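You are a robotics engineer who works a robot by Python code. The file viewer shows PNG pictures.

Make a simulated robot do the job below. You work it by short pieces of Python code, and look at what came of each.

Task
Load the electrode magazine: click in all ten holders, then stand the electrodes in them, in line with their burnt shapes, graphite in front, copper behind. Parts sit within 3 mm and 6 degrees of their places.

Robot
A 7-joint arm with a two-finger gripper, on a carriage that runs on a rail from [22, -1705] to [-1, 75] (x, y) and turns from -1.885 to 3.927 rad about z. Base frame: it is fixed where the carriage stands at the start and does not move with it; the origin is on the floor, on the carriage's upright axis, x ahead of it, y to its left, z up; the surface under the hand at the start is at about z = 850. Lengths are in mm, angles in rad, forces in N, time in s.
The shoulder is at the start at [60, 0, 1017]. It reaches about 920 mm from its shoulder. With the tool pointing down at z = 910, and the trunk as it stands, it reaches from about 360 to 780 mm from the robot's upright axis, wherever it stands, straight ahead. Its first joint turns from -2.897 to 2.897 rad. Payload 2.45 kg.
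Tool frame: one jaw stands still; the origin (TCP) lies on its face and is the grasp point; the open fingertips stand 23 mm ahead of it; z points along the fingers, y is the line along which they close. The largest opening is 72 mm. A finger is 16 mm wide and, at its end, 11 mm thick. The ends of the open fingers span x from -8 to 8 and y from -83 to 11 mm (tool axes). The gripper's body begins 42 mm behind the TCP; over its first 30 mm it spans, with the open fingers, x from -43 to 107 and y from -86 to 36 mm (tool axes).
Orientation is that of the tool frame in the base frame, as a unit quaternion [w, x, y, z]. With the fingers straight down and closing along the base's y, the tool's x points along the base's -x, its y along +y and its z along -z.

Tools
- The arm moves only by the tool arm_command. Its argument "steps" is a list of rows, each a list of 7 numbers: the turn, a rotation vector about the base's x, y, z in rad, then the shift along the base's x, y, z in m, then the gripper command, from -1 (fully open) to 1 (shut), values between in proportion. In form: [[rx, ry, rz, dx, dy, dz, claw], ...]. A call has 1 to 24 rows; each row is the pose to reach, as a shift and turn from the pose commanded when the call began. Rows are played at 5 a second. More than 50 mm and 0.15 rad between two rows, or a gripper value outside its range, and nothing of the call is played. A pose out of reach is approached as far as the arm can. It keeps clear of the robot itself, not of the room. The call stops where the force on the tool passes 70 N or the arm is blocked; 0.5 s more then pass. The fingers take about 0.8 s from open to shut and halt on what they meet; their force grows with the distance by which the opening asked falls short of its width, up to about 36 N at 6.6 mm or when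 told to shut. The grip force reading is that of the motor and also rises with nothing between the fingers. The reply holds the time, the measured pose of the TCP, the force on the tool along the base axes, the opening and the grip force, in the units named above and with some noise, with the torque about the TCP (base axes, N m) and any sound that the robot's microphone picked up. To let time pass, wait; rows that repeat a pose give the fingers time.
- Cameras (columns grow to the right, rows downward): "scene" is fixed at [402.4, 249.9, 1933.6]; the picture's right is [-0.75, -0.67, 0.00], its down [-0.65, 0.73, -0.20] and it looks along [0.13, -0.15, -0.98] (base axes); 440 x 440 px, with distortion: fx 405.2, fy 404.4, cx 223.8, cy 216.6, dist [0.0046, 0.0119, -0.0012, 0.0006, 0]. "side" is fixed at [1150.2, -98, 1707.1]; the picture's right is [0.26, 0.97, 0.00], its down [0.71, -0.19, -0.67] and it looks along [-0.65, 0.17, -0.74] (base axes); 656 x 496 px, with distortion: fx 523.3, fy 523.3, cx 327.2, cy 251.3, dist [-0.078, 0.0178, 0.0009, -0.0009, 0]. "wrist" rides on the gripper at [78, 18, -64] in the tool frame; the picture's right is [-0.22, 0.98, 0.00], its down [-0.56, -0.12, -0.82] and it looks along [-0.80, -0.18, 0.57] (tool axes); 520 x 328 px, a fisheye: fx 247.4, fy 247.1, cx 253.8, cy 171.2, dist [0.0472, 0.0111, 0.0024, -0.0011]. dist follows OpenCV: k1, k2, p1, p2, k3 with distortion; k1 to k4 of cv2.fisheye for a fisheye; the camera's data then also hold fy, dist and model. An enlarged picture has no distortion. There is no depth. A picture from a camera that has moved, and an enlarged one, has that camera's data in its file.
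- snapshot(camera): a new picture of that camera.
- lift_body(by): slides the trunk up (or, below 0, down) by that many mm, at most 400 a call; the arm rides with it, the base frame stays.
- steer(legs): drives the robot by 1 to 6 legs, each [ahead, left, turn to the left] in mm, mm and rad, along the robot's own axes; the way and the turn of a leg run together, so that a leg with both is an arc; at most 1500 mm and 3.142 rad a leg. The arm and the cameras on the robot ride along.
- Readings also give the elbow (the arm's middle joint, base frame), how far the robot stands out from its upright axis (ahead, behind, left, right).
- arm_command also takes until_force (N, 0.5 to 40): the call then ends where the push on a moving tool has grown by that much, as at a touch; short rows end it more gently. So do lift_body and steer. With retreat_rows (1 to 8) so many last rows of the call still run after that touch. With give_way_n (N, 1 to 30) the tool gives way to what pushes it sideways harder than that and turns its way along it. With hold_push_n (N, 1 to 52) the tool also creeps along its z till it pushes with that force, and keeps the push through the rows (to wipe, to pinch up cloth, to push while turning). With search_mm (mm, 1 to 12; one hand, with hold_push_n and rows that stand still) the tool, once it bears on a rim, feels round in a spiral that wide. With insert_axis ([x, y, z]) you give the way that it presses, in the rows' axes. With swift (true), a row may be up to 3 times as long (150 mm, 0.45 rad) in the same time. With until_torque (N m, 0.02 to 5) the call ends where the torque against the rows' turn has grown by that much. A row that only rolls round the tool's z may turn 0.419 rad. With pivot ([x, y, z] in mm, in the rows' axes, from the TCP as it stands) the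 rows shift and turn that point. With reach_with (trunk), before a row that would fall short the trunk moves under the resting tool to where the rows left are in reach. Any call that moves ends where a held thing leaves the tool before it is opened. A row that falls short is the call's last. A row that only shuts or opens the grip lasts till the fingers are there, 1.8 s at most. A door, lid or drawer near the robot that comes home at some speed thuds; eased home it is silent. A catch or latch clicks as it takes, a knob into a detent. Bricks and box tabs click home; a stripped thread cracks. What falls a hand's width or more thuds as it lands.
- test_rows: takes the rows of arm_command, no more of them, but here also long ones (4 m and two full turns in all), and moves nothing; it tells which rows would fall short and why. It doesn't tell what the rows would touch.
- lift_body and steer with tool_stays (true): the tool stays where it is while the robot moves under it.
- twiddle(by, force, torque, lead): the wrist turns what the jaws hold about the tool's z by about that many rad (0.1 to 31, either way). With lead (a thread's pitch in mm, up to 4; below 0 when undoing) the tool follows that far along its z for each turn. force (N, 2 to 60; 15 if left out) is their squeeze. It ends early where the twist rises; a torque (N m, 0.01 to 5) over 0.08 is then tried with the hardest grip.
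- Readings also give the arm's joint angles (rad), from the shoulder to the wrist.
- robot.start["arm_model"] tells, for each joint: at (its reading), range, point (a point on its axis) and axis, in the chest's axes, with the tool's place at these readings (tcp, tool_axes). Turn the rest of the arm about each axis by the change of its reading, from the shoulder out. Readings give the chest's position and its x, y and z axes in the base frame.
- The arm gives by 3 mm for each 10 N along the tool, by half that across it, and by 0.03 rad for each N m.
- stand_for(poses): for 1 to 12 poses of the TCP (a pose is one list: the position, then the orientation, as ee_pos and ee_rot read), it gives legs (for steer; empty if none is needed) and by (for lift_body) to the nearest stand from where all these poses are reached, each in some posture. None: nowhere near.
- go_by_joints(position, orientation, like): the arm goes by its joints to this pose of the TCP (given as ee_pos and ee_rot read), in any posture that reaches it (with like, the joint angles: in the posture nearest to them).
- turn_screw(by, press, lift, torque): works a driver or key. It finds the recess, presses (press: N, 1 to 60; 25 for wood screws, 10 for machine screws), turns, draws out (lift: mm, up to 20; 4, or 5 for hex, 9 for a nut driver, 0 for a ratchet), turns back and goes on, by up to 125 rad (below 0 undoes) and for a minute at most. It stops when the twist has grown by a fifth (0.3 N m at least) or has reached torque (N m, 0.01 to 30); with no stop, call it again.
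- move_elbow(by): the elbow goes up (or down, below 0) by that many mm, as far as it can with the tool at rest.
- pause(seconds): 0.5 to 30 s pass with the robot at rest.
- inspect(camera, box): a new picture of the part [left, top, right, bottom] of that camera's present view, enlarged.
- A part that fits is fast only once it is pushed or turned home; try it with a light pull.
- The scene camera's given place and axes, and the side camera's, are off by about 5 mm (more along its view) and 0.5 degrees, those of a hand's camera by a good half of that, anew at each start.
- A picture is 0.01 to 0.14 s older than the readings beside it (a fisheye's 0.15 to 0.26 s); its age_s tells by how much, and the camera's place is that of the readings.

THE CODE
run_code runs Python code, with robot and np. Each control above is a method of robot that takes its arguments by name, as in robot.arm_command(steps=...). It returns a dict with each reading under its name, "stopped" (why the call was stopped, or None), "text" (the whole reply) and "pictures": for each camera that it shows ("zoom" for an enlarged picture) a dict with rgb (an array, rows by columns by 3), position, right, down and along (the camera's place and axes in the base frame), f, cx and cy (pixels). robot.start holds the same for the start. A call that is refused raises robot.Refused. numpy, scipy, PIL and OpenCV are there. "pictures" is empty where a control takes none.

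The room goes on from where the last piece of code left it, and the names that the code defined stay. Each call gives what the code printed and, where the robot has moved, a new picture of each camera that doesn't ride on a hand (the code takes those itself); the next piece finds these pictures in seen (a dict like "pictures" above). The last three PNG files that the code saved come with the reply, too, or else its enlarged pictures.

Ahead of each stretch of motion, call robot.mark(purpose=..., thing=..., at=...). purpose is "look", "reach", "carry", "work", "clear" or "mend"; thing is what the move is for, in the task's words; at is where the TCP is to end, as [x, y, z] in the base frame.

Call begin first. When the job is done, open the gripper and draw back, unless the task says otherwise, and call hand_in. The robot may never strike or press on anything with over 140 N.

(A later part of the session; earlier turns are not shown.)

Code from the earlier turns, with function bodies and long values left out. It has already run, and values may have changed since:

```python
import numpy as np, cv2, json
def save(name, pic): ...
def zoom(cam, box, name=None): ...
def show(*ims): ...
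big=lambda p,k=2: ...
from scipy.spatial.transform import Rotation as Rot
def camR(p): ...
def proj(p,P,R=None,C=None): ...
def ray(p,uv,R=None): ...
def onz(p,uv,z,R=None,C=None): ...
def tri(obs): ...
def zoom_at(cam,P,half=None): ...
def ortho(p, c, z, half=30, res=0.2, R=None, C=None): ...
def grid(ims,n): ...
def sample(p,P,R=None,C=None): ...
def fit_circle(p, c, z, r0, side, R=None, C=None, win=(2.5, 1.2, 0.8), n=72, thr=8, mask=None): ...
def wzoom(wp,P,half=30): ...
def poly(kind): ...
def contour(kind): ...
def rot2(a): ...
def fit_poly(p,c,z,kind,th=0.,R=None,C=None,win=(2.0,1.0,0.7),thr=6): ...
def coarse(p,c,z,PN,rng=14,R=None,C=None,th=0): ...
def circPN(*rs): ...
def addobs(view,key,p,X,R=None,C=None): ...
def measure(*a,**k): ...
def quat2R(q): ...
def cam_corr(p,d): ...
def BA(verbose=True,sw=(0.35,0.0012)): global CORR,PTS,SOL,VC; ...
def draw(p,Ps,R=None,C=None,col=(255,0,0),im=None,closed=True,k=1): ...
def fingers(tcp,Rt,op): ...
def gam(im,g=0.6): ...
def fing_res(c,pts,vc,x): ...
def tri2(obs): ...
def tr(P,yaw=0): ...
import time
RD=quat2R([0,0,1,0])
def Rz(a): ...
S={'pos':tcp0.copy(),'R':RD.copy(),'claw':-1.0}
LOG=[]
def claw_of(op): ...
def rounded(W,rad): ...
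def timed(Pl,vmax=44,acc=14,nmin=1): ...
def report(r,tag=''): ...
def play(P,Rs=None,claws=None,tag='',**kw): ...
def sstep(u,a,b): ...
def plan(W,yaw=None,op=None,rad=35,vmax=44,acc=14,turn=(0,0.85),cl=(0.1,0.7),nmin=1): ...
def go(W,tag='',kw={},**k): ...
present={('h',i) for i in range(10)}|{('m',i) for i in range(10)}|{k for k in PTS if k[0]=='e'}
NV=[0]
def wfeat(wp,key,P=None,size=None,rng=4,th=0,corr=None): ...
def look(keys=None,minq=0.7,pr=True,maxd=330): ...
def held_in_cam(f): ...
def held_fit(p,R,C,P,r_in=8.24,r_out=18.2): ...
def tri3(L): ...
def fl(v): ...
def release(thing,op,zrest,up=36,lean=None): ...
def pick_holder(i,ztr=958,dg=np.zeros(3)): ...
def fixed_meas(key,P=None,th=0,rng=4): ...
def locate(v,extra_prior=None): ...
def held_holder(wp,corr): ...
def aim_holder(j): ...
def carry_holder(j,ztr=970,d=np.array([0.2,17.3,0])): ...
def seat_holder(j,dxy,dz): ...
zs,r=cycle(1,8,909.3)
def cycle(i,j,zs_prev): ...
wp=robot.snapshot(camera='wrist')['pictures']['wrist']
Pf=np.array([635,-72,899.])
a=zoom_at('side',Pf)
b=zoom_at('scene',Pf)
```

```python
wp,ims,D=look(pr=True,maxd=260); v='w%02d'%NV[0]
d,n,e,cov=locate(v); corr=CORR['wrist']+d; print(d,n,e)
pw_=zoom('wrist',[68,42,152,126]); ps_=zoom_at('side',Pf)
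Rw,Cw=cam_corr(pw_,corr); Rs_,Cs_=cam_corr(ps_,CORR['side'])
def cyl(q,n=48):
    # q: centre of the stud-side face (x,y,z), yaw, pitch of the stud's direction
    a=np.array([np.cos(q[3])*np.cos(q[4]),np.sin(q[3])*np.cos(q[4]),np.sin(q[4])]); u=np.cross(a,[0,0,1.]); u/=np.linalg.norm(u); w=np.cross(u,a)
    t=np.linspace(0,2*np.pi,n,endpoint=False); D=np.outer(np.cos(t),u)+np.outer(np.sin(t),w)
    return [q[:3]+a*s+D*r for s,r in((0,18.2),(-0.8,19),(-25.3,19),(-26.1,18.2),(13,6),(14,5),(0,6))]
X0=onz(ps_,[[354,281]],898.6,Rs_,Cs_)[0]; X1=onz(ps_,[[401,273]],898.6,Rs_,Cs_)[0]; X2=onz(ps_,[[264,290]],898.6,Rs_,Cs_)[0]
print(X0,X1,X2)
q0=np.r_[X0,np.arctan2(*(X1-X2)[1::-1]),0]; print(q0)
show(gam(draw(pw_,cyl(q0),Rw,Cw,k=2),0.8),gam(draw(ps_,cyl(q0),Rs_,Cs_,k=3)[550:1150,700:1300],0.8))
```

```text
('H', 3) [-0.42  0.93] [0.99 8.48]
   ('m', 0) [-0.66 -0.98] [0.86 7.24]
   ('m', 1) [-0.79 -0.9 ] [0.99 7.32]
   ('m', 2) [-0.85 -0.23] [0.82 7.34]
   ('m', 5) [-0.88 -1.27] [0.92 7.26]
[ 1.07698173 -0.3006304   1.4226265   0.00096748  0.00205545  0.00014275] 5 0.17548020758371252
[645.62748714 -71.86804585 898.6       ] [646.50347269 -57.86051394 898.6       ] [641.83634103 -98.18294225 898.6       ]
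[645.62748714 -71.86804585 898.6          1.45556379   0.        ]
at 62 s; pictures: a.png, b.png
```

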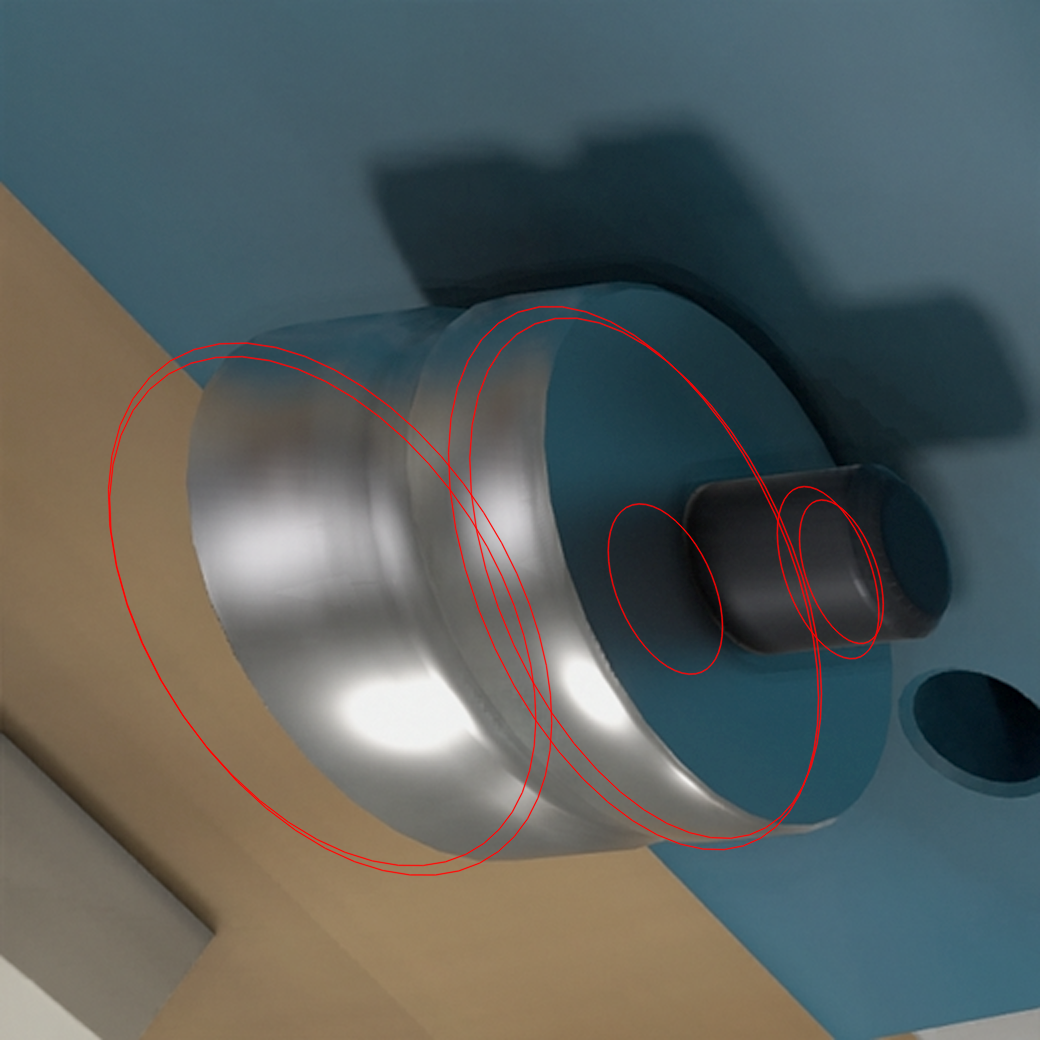

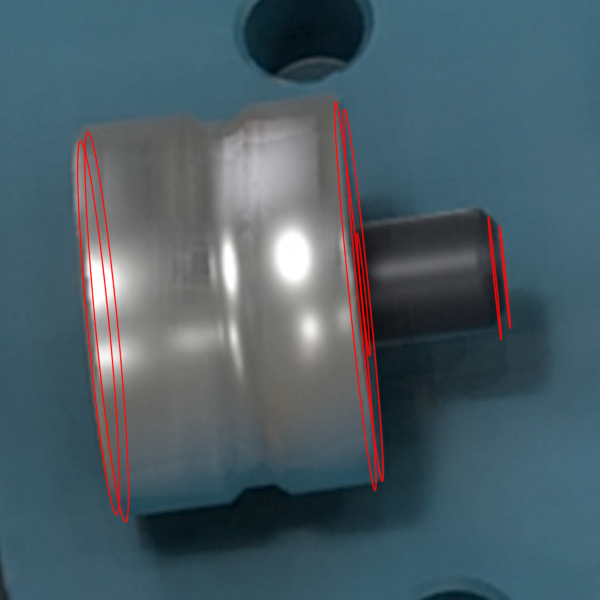

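```python
old=(pw_,ps_)
ims=[];ims2=[]
for k in range(3):
    p=zoom('wrist',[68,42,152,126]); p2=zoom_at('side',Pf)
    print(p['age_s'],p['position'],p['f'],p['cx'],p['cy'],p2['age_s'],np.abs(p['rgb'].astype(int)-old[0]['rgb']).mean(),np.abs(p2['rgb'].astype(int)-old[1]['rgb']).mean())
    ims.append(draw(p,cyl(q0),Rw,Cw)); ims2.append(draw(p2,cyl(q0),Rs_,Cs_)[150:420,200:470])
    time.sleep(1)
print(open('now.json').read()[:600])
show(grid(ims,3),grid(ims2,3))
```

```text
0.197 [ 575.3   34.6 1033.5] 946.3 933.2 676.5 0.084 2.430594181459566 0.8082406147766656
0.197 [ 575.3   34.6 1033.5] 946.3 933.2 676.5 0.084 1.3722324950690334 0.8089137353026917
0.197 [ 575.3   34.6 1033.5] 946.3 933.2 676.5 0.084 2.706608727810651 0.8083641045573803
{"scene": "pics/265_scene", "side": "pics/265_side"}
at 62 s; pictures: a.png, b.png
```

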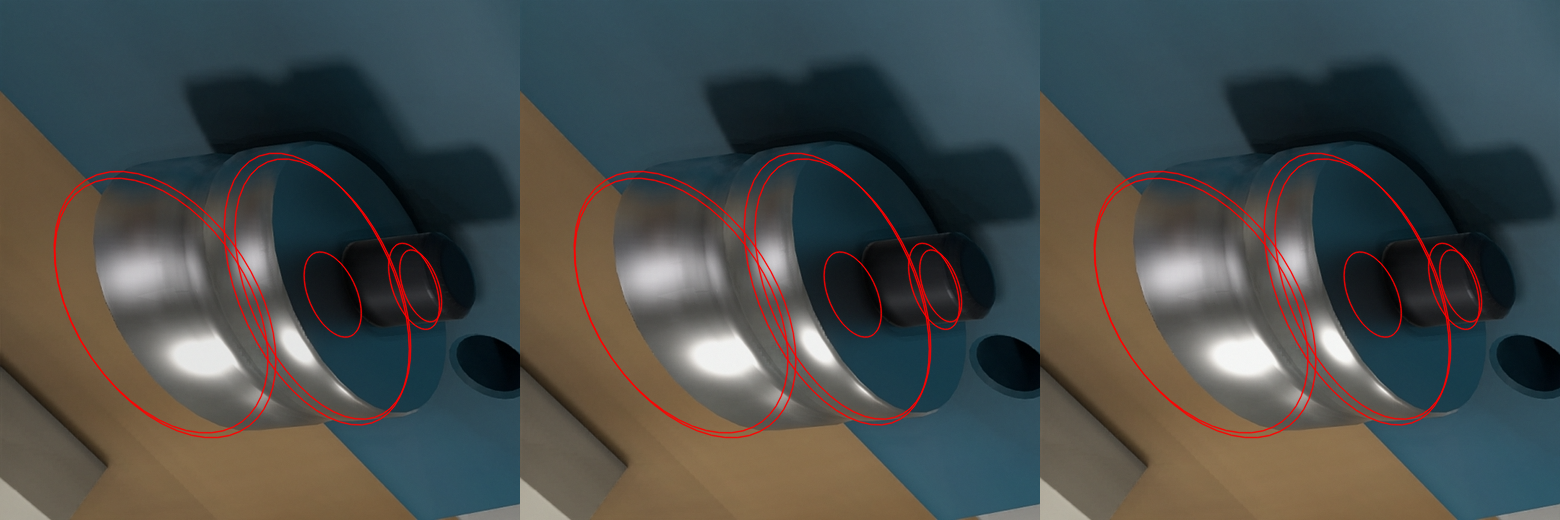

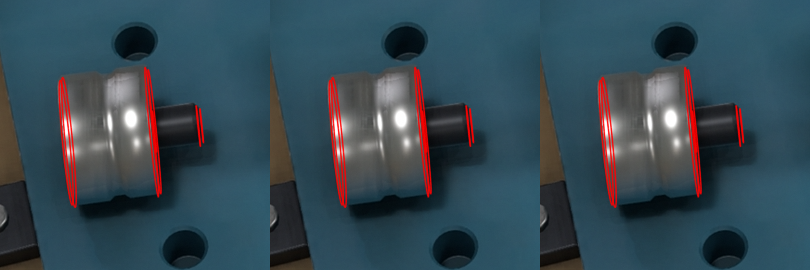

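```python
robot.mark(purpose='mend',thing='holder',at=fl(S['pos']))
r=robot.pause(seconds=0.5); report(r,'wait')
wp,ims,D=look(pr=True,maxd=260); v='w%02d'%NV[0]
d,n,e,cov=locate(v); corr=CORR['wrist']+d; print(d,n,e,wp['position'])
pw_=zoom('wrist',[62,38,162,138]); ps_=zoom_at('side',Pf)
Rw,Cw=cam_corr(pw_,corr); Rs_,Cs_=cam_corr(ps_,CORR['side'])
def ring(P,r): 
    t=np.linspace(0,2*np.pi,48,endpoint=False); return P+r*np.c_[np.cos(t),np.sin(t),0*t]
show(gam(draw(pw_,cyl(q0)+[ring(PTS['m',0],7.2)],Rw,Cw,k=2),0.8),gam(draw(ps_,cyl(q0)+[ring(PTS['m',0],7.2)],Rs_,Cs_,k=2),0.8))
```

```text
[wait] t=62.6 pos=[654.8  16.4 970.9] d=[ 0.1 -1.1  0.7] e=[0. 0. 0.] F=[0.3, -0.7, 0.1] M=[-0.03, 0.0, -0.01] op=0.2 g=26.4 mean force: [-0.01, 0.06, -0.34]
   ('H', 3) [1.51 0.58] [0.97 8.4 ]
   ('m', 0) [ 1.07 -1.91] [0.99 7.32]
   ('m', 1) [ 0.99 -1.1 ] [1.   7.36]
   ('m', 2) [ 0.97 -0.31] [0.83 7.34]
   ('m', 5) [ 0.24 -1.88] [0.94 7.35]
[ 0.60586053 -1.48658527  0.6185591   0.00029975 -0.00096015  0.000178  ] 5 0.10244756798127572 [ 576.    32.2 1034.9]
at 63 s; pictures: scene, side, a.png, b.png
```

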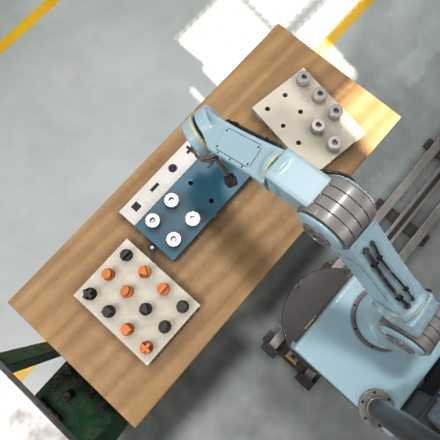

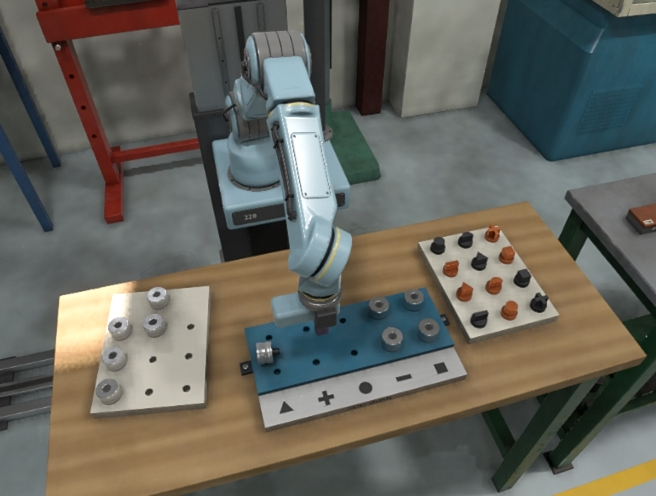

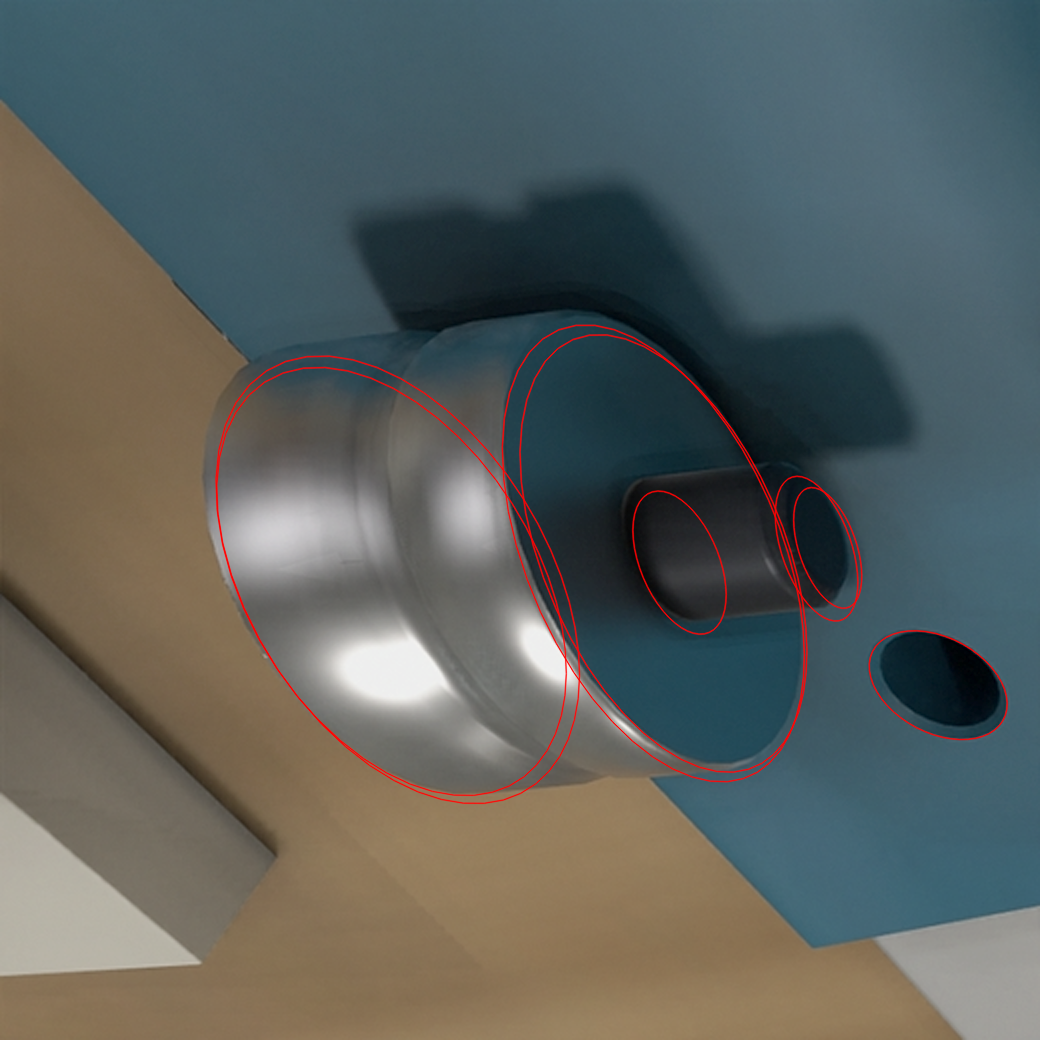

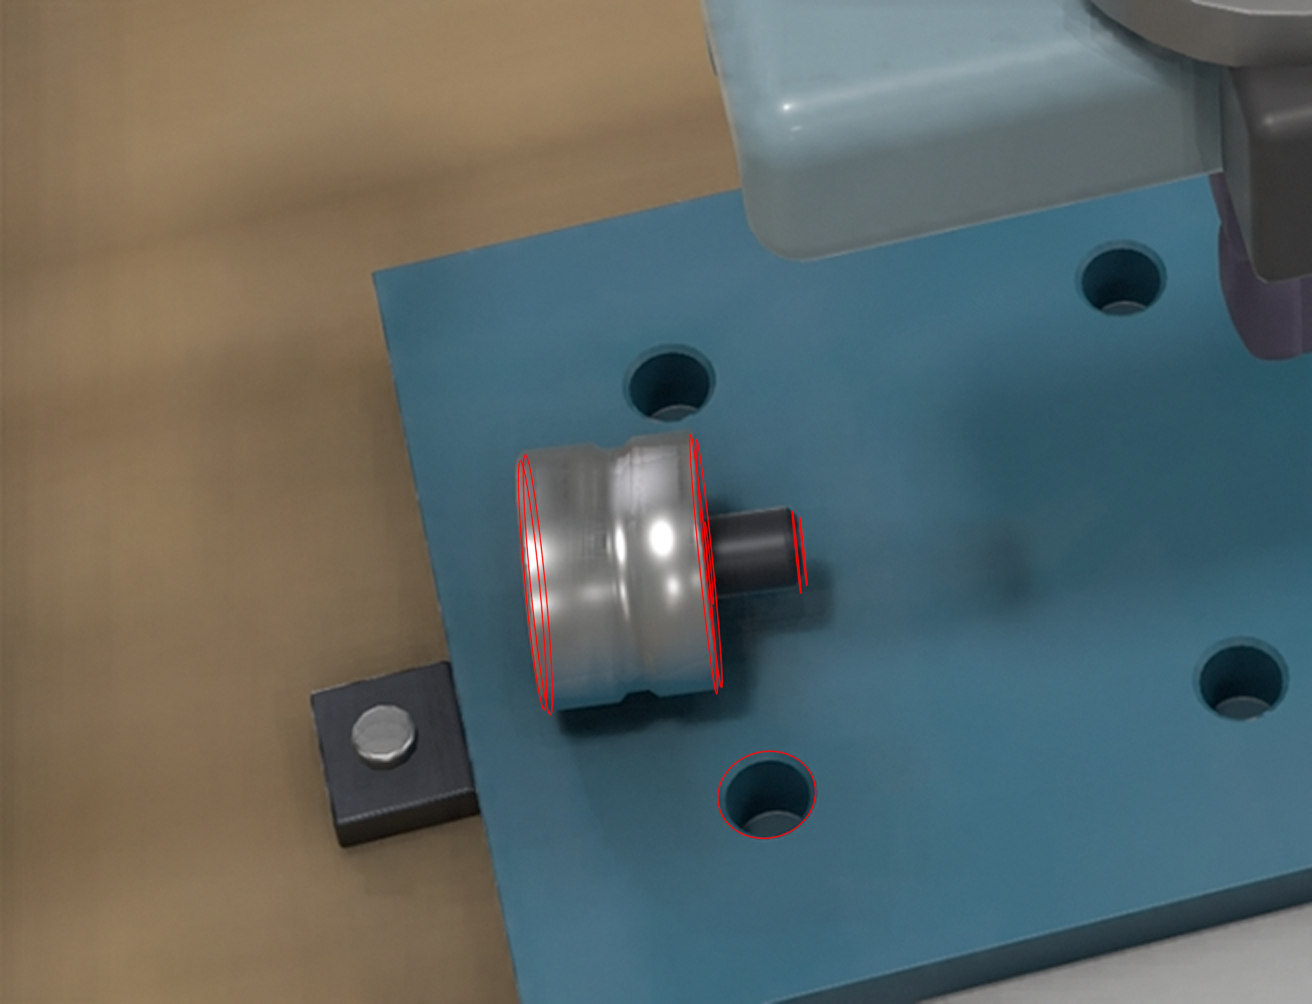

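```python
R,C=cam_corr(wp,corr); print('cmd by vision',C-np.array([-72.9,17.5,59.7]))
S['pos']=(C-np.array([-72.9,17.5,59.7]))*0.6+0.4*np.array([654.8,17.0,970.5]); S['R']=RD.copy(); print(S['pos'])
F0=np.array([644.7,-72.2,898.6]); yawa=np.radians(83.4); av=np.array([np.cos(yawa),np.sin(yawa),0]); ez=np.array([0,0,1.])
al=np.radians(63)
tz=av*np.sin(al)-ez*np.cos(al); tx=av*np.cos(al)+ez*np.sin(al); ty=np.cross(tz,tx)
Rg=np.c_[tx,ty,tz]
tipc=F0-av*7.5-ez*4
Pg=tipc-tz*23+ty*18.9
print(Rg.round(3),Pg)
# holder frame in the tool
Ft=Rg.T@(F0-Pg); at=Rg.T@av; print(Ft,at)
be=np.pi/2-al
Rp=Rot.from_rotvec([0,-be,0]).as_matrix()@RD; print('stud at place',Rp@at, Rp[:,2])
def boxpts(x,y,z,n=7):
    g=np.stack(np.meshgrid(np.linspace(*x,n*2),np.linspace(*y,n*2),np.linspace(*z,n),indexing='ij'),-1).reshape(-1,3); return g
HAND=np.vstack([boxpts((-43,107),(-86,36),(-72,-42)),boxpts((-60,107),(-86,60),(-130,-72)),boxpts((-75,75),(-75,75),(-240,-130))])
def height(P):
    h=np.full(len(P),850.)
    h[(P[:,0]>555)&(P[:,0]<770)&(P[:,1]>-112)&(P[:,1]<260)]=880
    h[(P[:,0]>620)&(P[:,0]<655)&(P[:,1]>-140)&(P[:,1]<=-112)]=870
    h[(P[:,0]>410)&(P[:,0]<700)&(P[:,1]>-400)&(P[:,1]<-165)]=872
    h[(P[:,0]>430)&(P[:,0]<700)&(P[:,1]>292)&(P[:,1]<497)]=872
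    for k in present:
        if k[0] in 'hHe':
            mk=np.linalg.norm(P[:,:2]-PTS[k][:2],axis=1)<24; h[mk]=np.maximum(h[mk],PTS[k][2])
    return h
def clear(P,Rs):
    return [int(((HAND@R_.T+p)[:,2]-height(HAND@R_.T+p)).min()) for p,R_ in zip(P,Rs)]
def trap(n,k=3):
    v=np.minimum(1,np.minimum((np.arange(n)+0.8)/k,(n-np.arange(n)-0.4)/k)); return np.cumsum(v)/v.sum()
def turn_path(p0,R0,W,R1,n,rad=30,nt=None,n0=0):
    Pl=rounded([p0]+W,rad); s=np.r_[0,np.cumsum(np.linalg.norm(np.diff(Pl,axis=0),axis=1))]
    u=trap(n); P=np.stack([np.interp(u*s[-1],s,Pl[:,j]) for j in range(3)],1)
    nt=nt or n-n0; f=np.r_[np.zeros(n0),trap(nt,2),np.ones(n-nt-n0)]
    rv=Rot.from_matrix(R1@R0.T).as_rotvec(); print('turn/row',np.linalg.norm(rv)*np.diff(np.r_[0,f]).max())
    return list(P),[Rot.from_rotvec(rv*a).as_matrix()@R0 for a in f]
def test(P,Rs):
    rows=[[*map(float,Rot.from_matrix(R_@S['R'].T).as_rotvec()),*map(float,(np.array(p)-S['pos'])/1000),float(S['claw'])] for p,R_ in zip(P,Rs)]
    return robot.test_rows(steps=rows)['text']
pre=Pg+ty*6+ez*42-av*8
P1,R1=turn_path(S['pos'],S['R'],[np.r_[pre[:2],975],pre],Rg,16)
print(clear(P1,R1),clear([Pg],[Rg]),test(P1+[Pg],R1+[Rg]))
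for j in (5,6,7):
    Pp=PTS['m',j]-Rp@Ft
    P2,R2=turn_path(Pg+ez*50,Rg,[Pp+ez*60],Rp,18)
    print(j,Pp.round(1),clear(P2,R2),clear([Pp],[Rp]),test([P1[7],P1[-1],Pg,P2[0],P2[6],P2[12],P2[-1],Pp],[R1[7],Rg,Rg,R2[0],R2[6],R2[12],Rp,Rp]))
```

```text
cmd by vision [655.12515568  15.32395932 969.17852736]
[654.99509341  15.99437559 969.70711641]
[[ 0.052  0.993  0.102]
 [ 0.451 -0.115  0.885]
 [ 0.891  0.    -0.454]] [ 660.25729237 -102.17994503  905.04178149]
[  6.96895484 -18.9         27.86658693] [ 0.4539905  -0.          0.89100652]
stud at place [-0. -0. -1.] [ 0.4539905   0.         -0.89100652]
turn/row 0.13440162301140446
[128, 121, 114, 108, 106, 102, 102, 100, 91, 84, 81, 77, 69, 61, 56, 54] [12] every row is in reach
turn/row 0.13183718367439107
5 [593.8 -52.4 907.2] [62, 63, 64, 62, 64, 68, 72, 77, 83, 90, 98, 106, 108, 109, 110, 107, 106, 106] [46] every row is in reach
turn/row 0.13183718367439107
6 [592.8  19.9 907.2] [62, 63, 66, 70, 75, 81, 88, 90, 88, 90, 92, 97, 100, 103, 108, 107, 106, 106] [46] every row is in reach
turn/row 0.13183718367439107
7 [591.8  92.1 907.2] [62, 63, 66, 70, 75, 74, 73, 72, 75, 82, 90, 97, 100, 103, 108, 107, 106, 106] [46] every row is in reach
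at 63 s; pictures: scene, side
```

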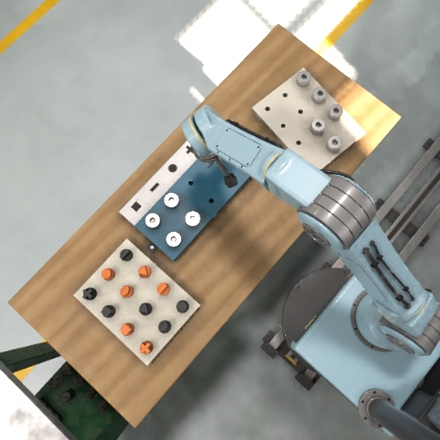

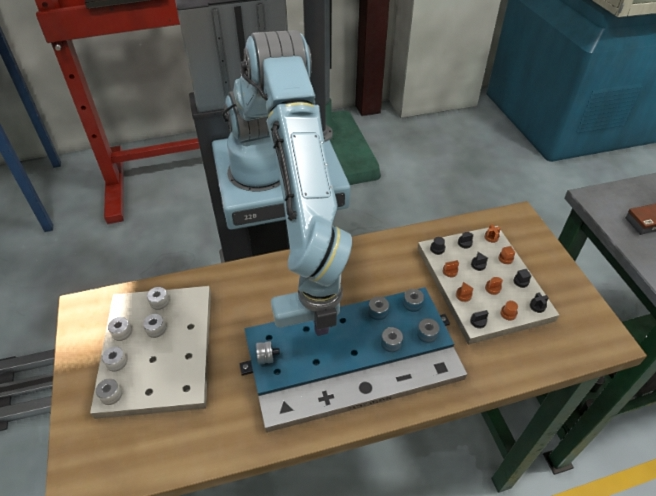

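```python
robot.mark(purpose='mend',thing='holder',at=fl(Pg))
cl=list(1+(claw_of(50)-1)*sstep(np.arange(1,18)/17,0.05,0.5))
r=play(P1+[P1[-1]],R1+[Rg],cl,'pre-grasp')
print(r['joint angles'],r['elbow'],r['trunk travel left (down, up)'])
wp,ims,D=look(pr=True,maxd=260); v='w%02d'%NV[0]
d,n,e,cov=locate(v); corr=CORR['wrist']+d; print(d,n,e)
R,C=cam_corr(wp,corr); CT=np.array([73.0,17.3,-59.5])
print('cam-cmd in tool',Rg.T@(C-S['pos']))
q0=np.r_[F0,yawa,0]
uv=proj(wp,F0-av*10,R,C)[0]; print(uv)
pw_=zoom('wrist',[int(uv[0]-65),int(max(0,uv[1]-65)),int(uv[0]+65),int(uv[1]+65)]); ps_=zoom_at('side',F0+[0,-25,20])
Fg=fingers(Pg,Rg,37.4)
show(cv2.resize(wp['rgb'],None,fx=2,fy=2,interpolation=cv2.INTER_CUBIC),gam(draw(pw_,cyl(q0),*cam_corr(pw_,corr),k=2),0.8),gam(draw(ps_,cyl(q0)+fingers(S['pos'],Rg,50),*cam_corr(ps_,CORR['side']),k=2),0.8))
```

```text
[pre-grasp] t=66.3 pos=[ 665.6 -110.8  948.3] d=[0.3 0.  1.3] e=[-0.001  0.004 -0.002] F=[0.1, -0.1, -0.5] M=[0.01, 0.01, -0.02] op=49.6 g=0.0 joints allow a turn about the tool's z of: [3.491, -4.363]
[0.368, 1.023, -0.129, 1.201, 0.476, 1.92, 0.209] [400.1, -136.8, 1195.5] [-500.0, 90.0]
   ('m', 0) [-1.61  1.81] [0.35 8.33]
   ('m', 1) [-0.26 -0.8 ] [0.94 7.31]
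   ('m', 5) [-1.13 -0.96] [0.88 7.19]
   ('m', 6) [-0.78 -0.51] [0.9  7.29]
[ 0.25534371 -1.30570524  1.23789081 -0.00069885 -0.00045582  0.00190443] 3 0.12928594271929436
cam-cmd in tool [ 73.07325509  18.42841758 -59.5013574 ]
[222.77263775 135.71323639]
at 66 s; pictures: scene, side, a.png, b.png, c.png
```

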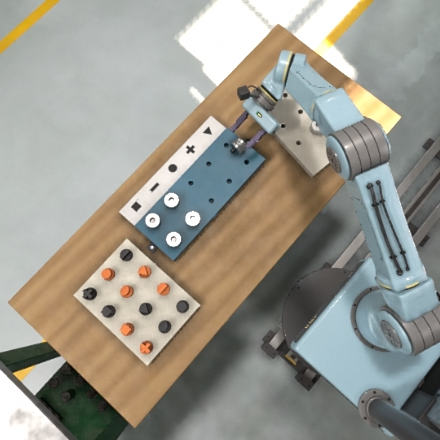

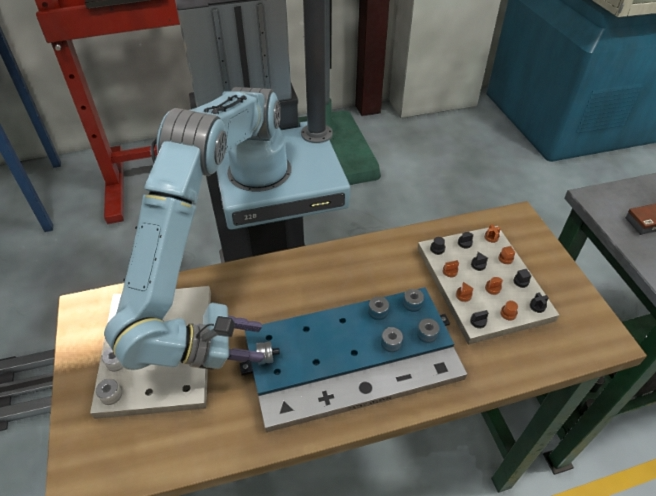

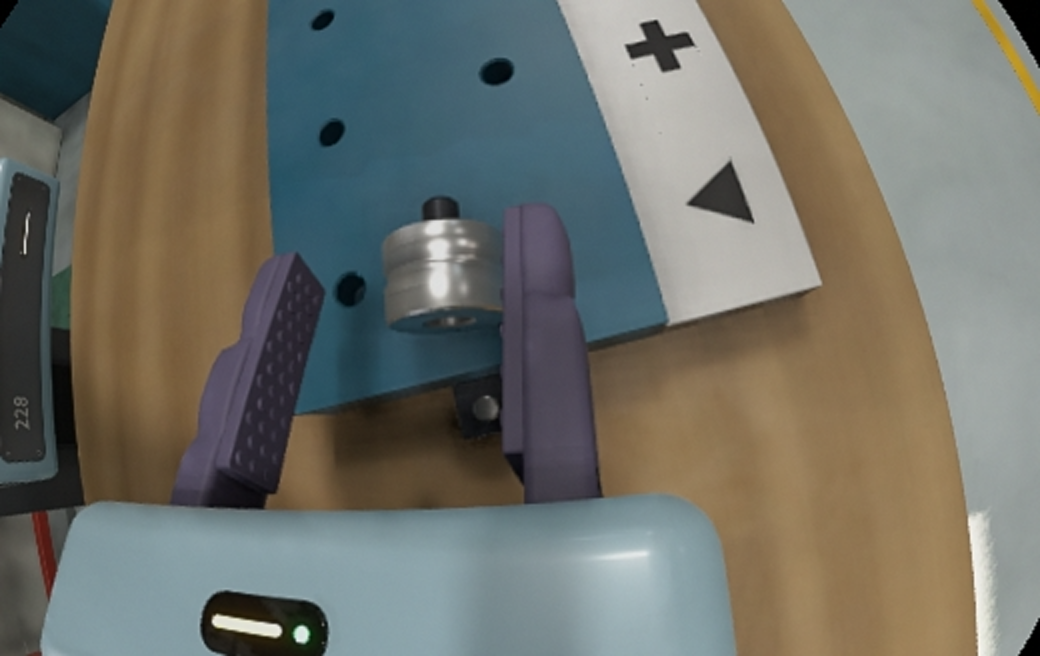

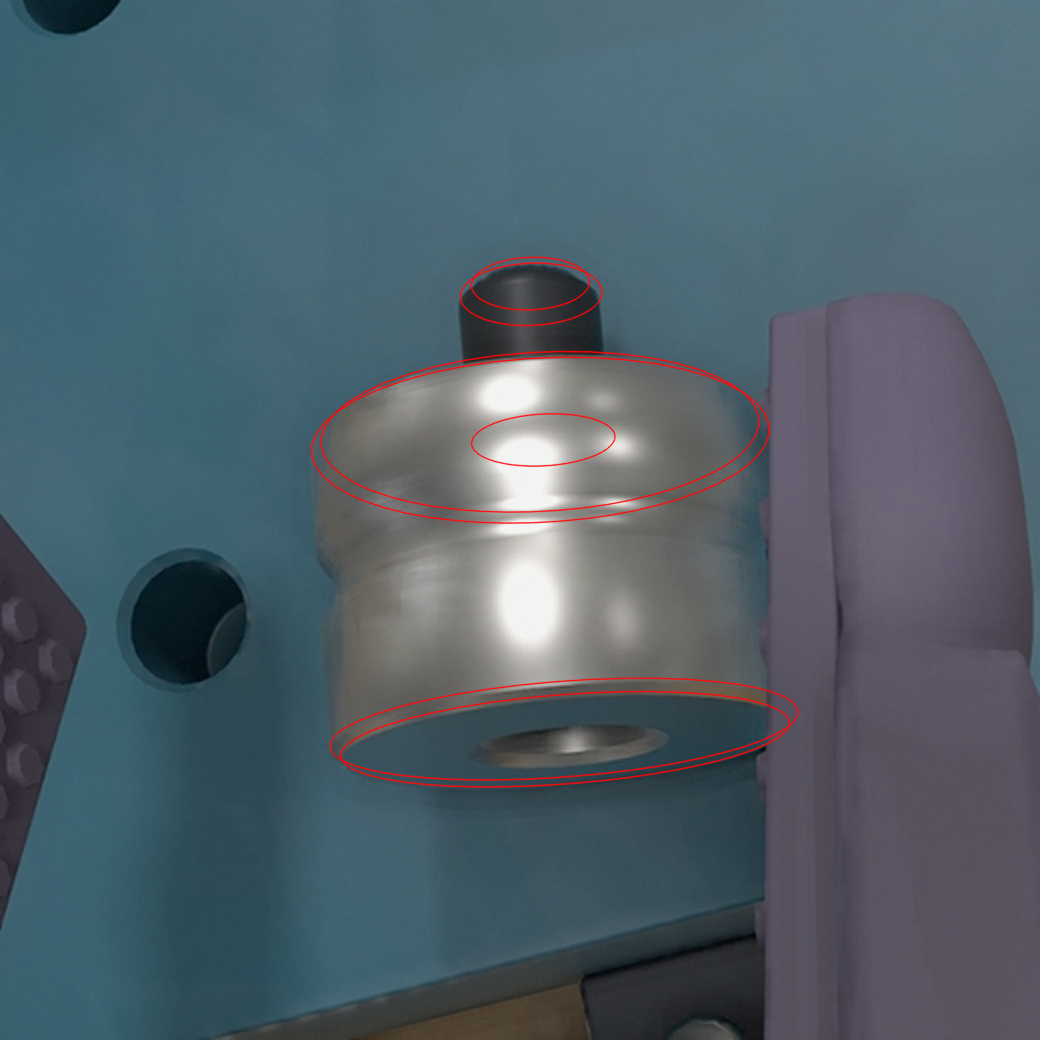

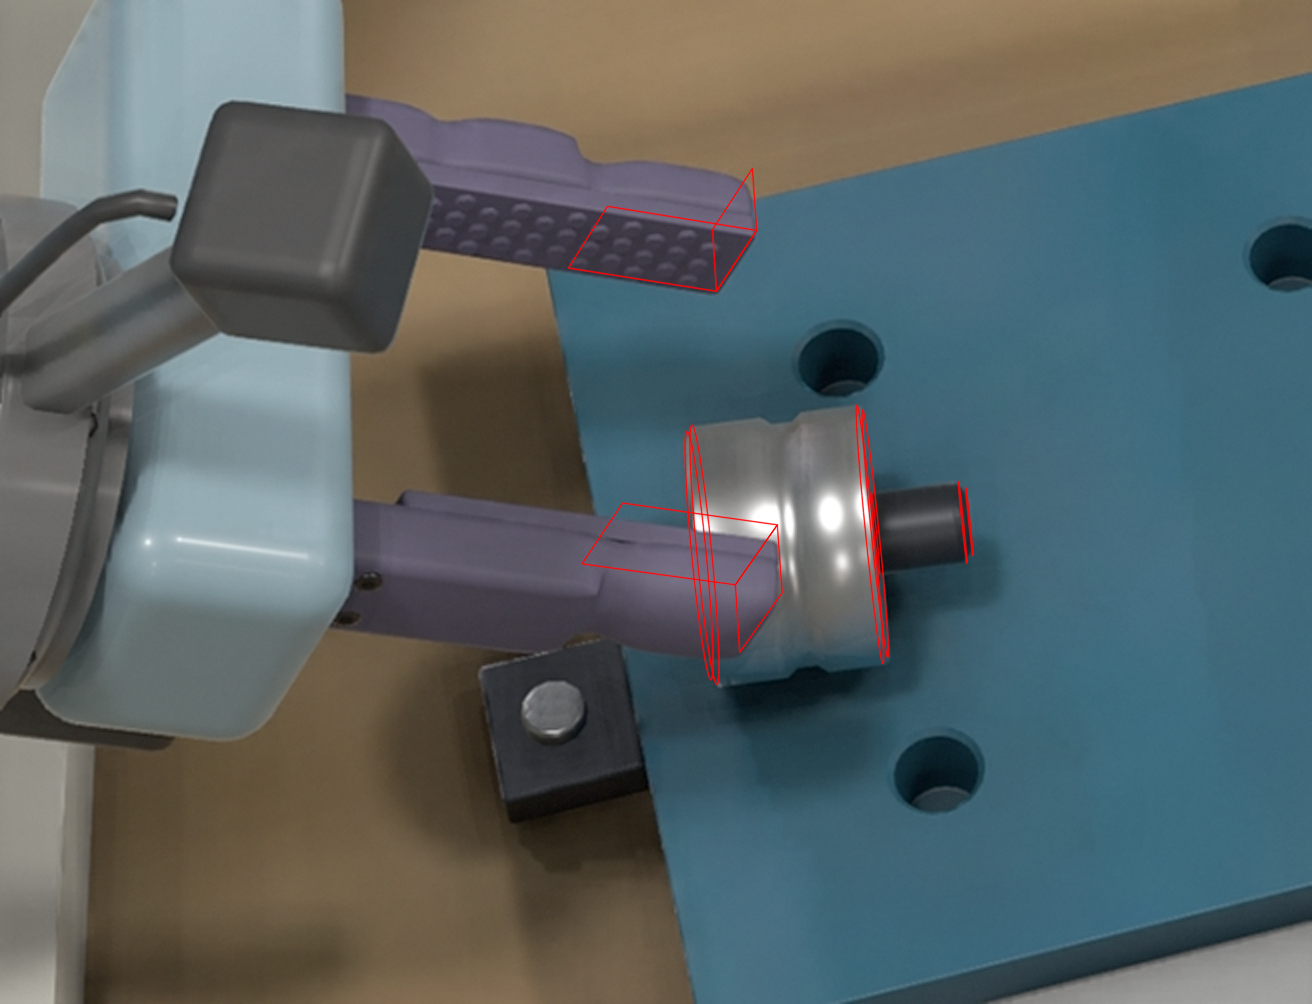

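```python
g=Pg+ty*0.1
P=[g+ty*6+ez*34-av*5,g+ty*5.5+ez*26-av*2,g+ty*5+ez*18,g+ty*4+ez*11,g+ty*3+ez*5,g+ty*2+ez*1.5,g+ty*0.7,g]
r=play(P,tag='lower',until_force=6)
if not r['stopped']:
    r=play([g,g,g],None,[claw_of(43),claw_of(36),1],'grip')
wp,ims,D=look(pr=True,maxd=260); v='w%02d'%NV[0]
d,n,e,cov=locate(v); corr=CORR['wrist']+d; print(d,n,e)
R,C=cam_corr(wp,corr); print('cam-cmd in tool',Rg.T@(C-S['pos']))
uv=proj(wp,F0-av*10,R,C)[0]; print(uv)
pw_=zoom('wrist',[int(uv[0]-75),int(max(0,uv[1]-75)),int(uv[0]+75),int(uv[1]+75)]); ps_=zoom_at('side',F0+[0,-25,10])
show(cv2.resize(wp['rgb'],None,fx=2,fy=2,interpolation=cv2.INTER_CUBIC),gam(draw(pw_,cyl(q0),*cam_corr(pw_,corr),k=2),0.8),gam(draw(ps_,cyl(q0),*cam_corr(ps_,CORR['side']),k=2),0.8))
```

```text
[lower] t=68.6 pos=[ 658.7 -103.6  906.1] d=[-1.7 -1.4  1.1] e=[-0.001  0.004 -0.002] F=[0.7, 0.4, 0.1] M=[0.0, -0.03, 0.0] op=49.6 g=0.1 joints allow a turn about the tool's z of: [3.491, -4.363]
[grip] t=70.3 pos=[ 658.7 -103.6  905.9] d=[-1.7 -1.4  0.9] e=[-0.001  0.004 -0.002] F=[-0.6, 0.4, 0.8] M=[0.03, 0.06, 0.0] op=36.4 g=35.5 mean force: [0.15, 0.2, -0.02] | joints allow a turn about the tool's z of: [3.491, -4.363]
   ('m', 0) [-1.62 -2.29] [0.68 7.25]
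   ('m', 5) [-1.12 -2.41] [0.42 7.13]
   ('m', 6) [-1.1  -3.06] [0.9  7.18]
[ 0.95911285 -2.27022913 -0.8471544  -0.00092285 -0.00017573 -0.00057413] 1 0.02224328314791897
cam-cmd in tool [ 73.60366182  17.16111286 -59.36094351]
[210.00529603 126.70281924]
at 70 s; pictures: scene, side, a.png, b.png, c.png
```

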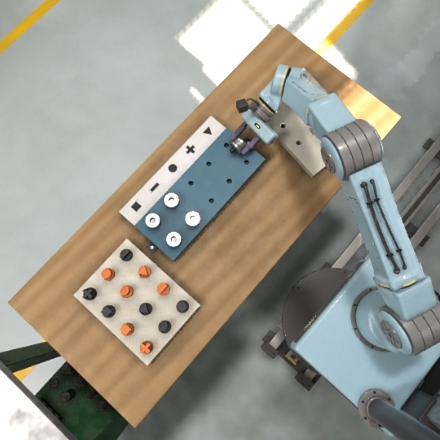

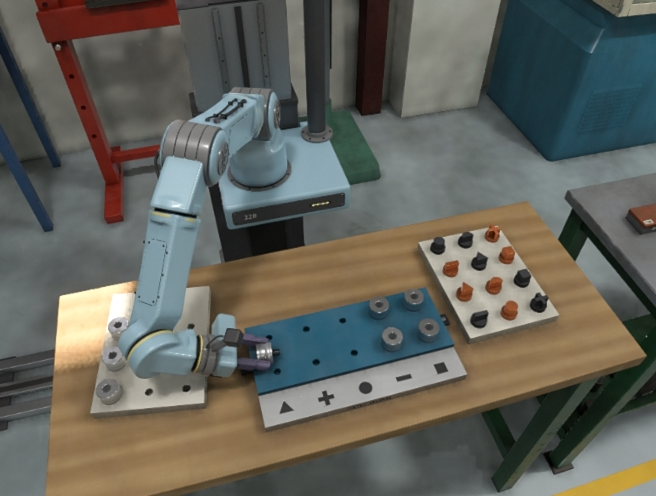

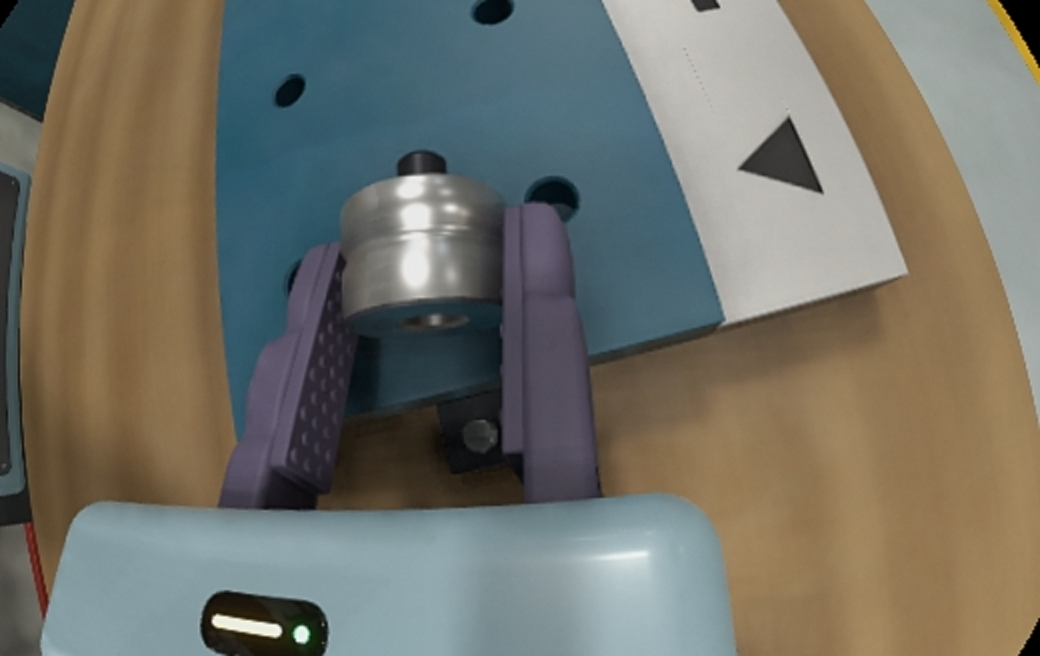

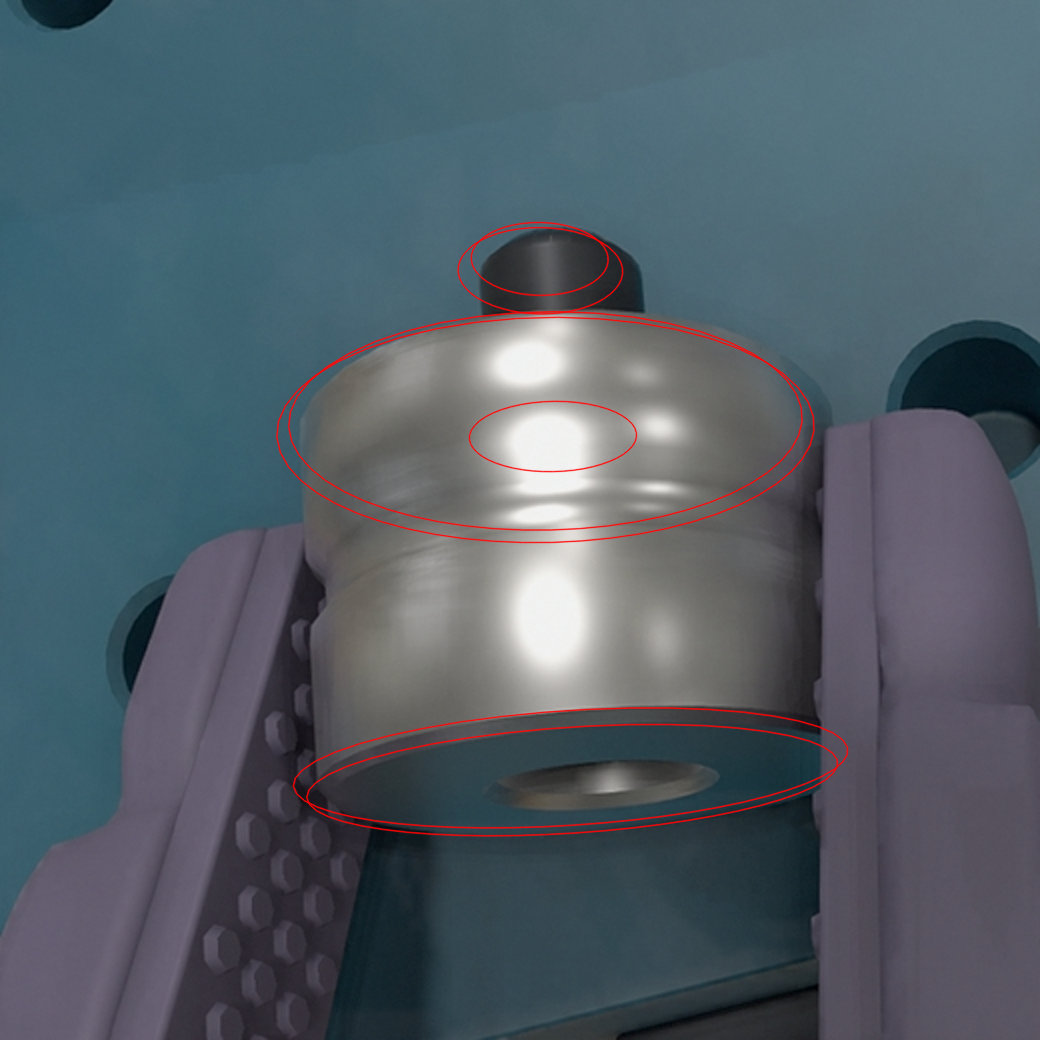

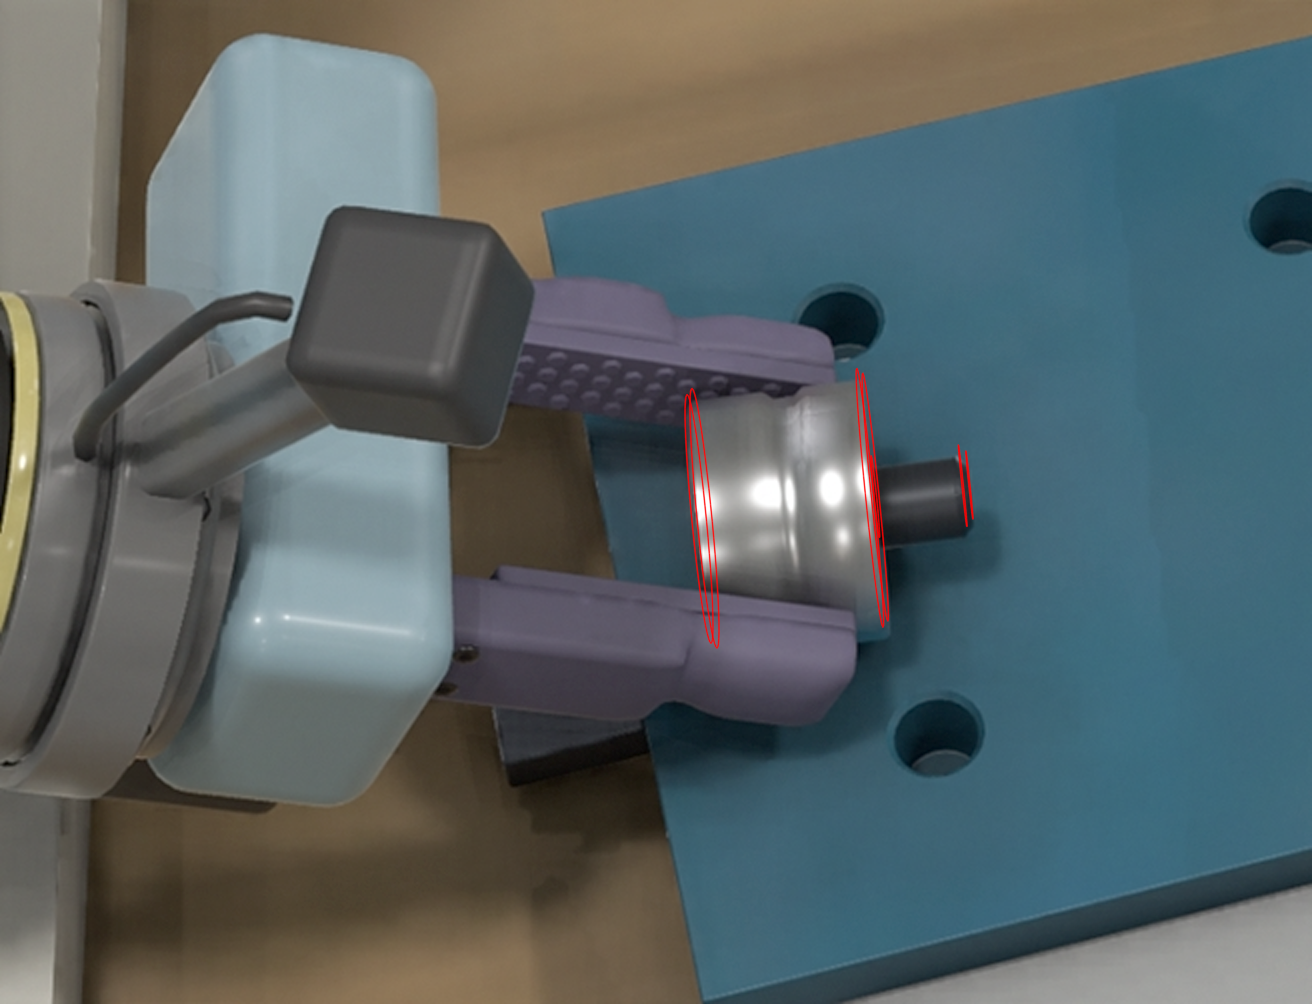

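```python
j=7
Ft=np.array([6.97,-18.0,27.87])
Pp=PTS['m',j]-Rp@Ft
robot.mark(purpose='mend',thing='holder',at=fl(Pp))
s=S['pos']; hov=Pp+ez*30
P2,R2=turn_path(s,Rg,[np.r_[s[:2],965],np.r_[hov[:2],968],hov],Rp,22,rad=[(40,50),(50,25)],nt=17,n0=3)
print(clear(P2,R2),test(P2,R2))
r=play(P2+[hov],R2+[Rp],None,'hover m7')
print(r['joint angles'])
wp,ims,D=look(pr=True,maxd=260); v='w%02d'%NV[0]
d,n,e,cov=locate(v); corr=CORR['wrist']+d; print(d,n,e)
R,C=cam_corr(wp,corr); print('cam-cmd in tool',Rp.T@(C-S['pos']))
Fh=S['pos']+Rp@Ft
q1=np.r_[Fh,0,-np.pi/2+1e-4]
uv=proj(wp,Fh+ez*8,R,C)[0]; print(uv)
pw_=zoom('wrist',[int(uv[0]-75),int(max(0,uv[1]-75)),int(uv[0]+75),int(uv[1]+75)]); ps_=zoom_at('side',Fh)
show(cv2.resize(wp['rgb'],None,fx=2,fy=2,interpolation=cv2.INTER_CUBIC),gam(draw(pw_,cyl(q1)+[ring(PTS['m',j],7.2)],*cam_corr(pw_,corr),k=2),0.8),gam(draw(ps_,cyl(q1),*cam_corr(ps_,CORR['side']),k=2),0.8))
```

```text
turn/row 0.14039803975714366
[15, 24, 36, 50, 62, 71, 78, 84, 83, 80, 81, 84, 91, 99, 102, 105, 108, 105, 96, 86, 78, 76] every row is in reach
[hover m7] t=75.2 pos=[590.4  90.3 937.9] d=[-1.4 -0.9  0.7] e=[ 0.001  0.001 -0.006] F=[0.3, 0.6, -2.6] M=[0.0, 0.02, 0.02] op=36.4 g=35.4 joints allow a turn about the tool's z of: [4.189, -4.189]
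[-0.401, 0.557, -0.265, 1.997, 0.265, 0.169, -0.126]
   ('H', 3) [3.79 1.26] [0.46 6.36]
   ('H', 4) [2.58 3.26] [0.46 6.47]
   ('H', 8) [2.11 1.15] [0.86 8.65]
   ('H', 9) [1.81 4.  ] [0.75 8.68]
   ('m', 1) [ 3.64 -2.83] [0.5  7.47]
   ('m', 2) [-0.33 -1.21] [0.19 8.86]
   ('m', 5) [ 1.9  -5.08] [0.99 7.47]
   ('m', 6) [ 1.53 -3.13] [0.97 7.47]
   ('m', 7) [ 1.18 -1.18] [0.97 7.46]
[ 0.56272628 -1.7987522   1.6306452  -0.0002352   0.00290544 -0.00090751] 5 0.07639022012369949
cam-cmd in tool [ 72.57932798  17.37029264 -59.15138426]
[211.07960562 121.38816279]
at 75 s; pictures: scene, side, a.png, b.png, c.png
```

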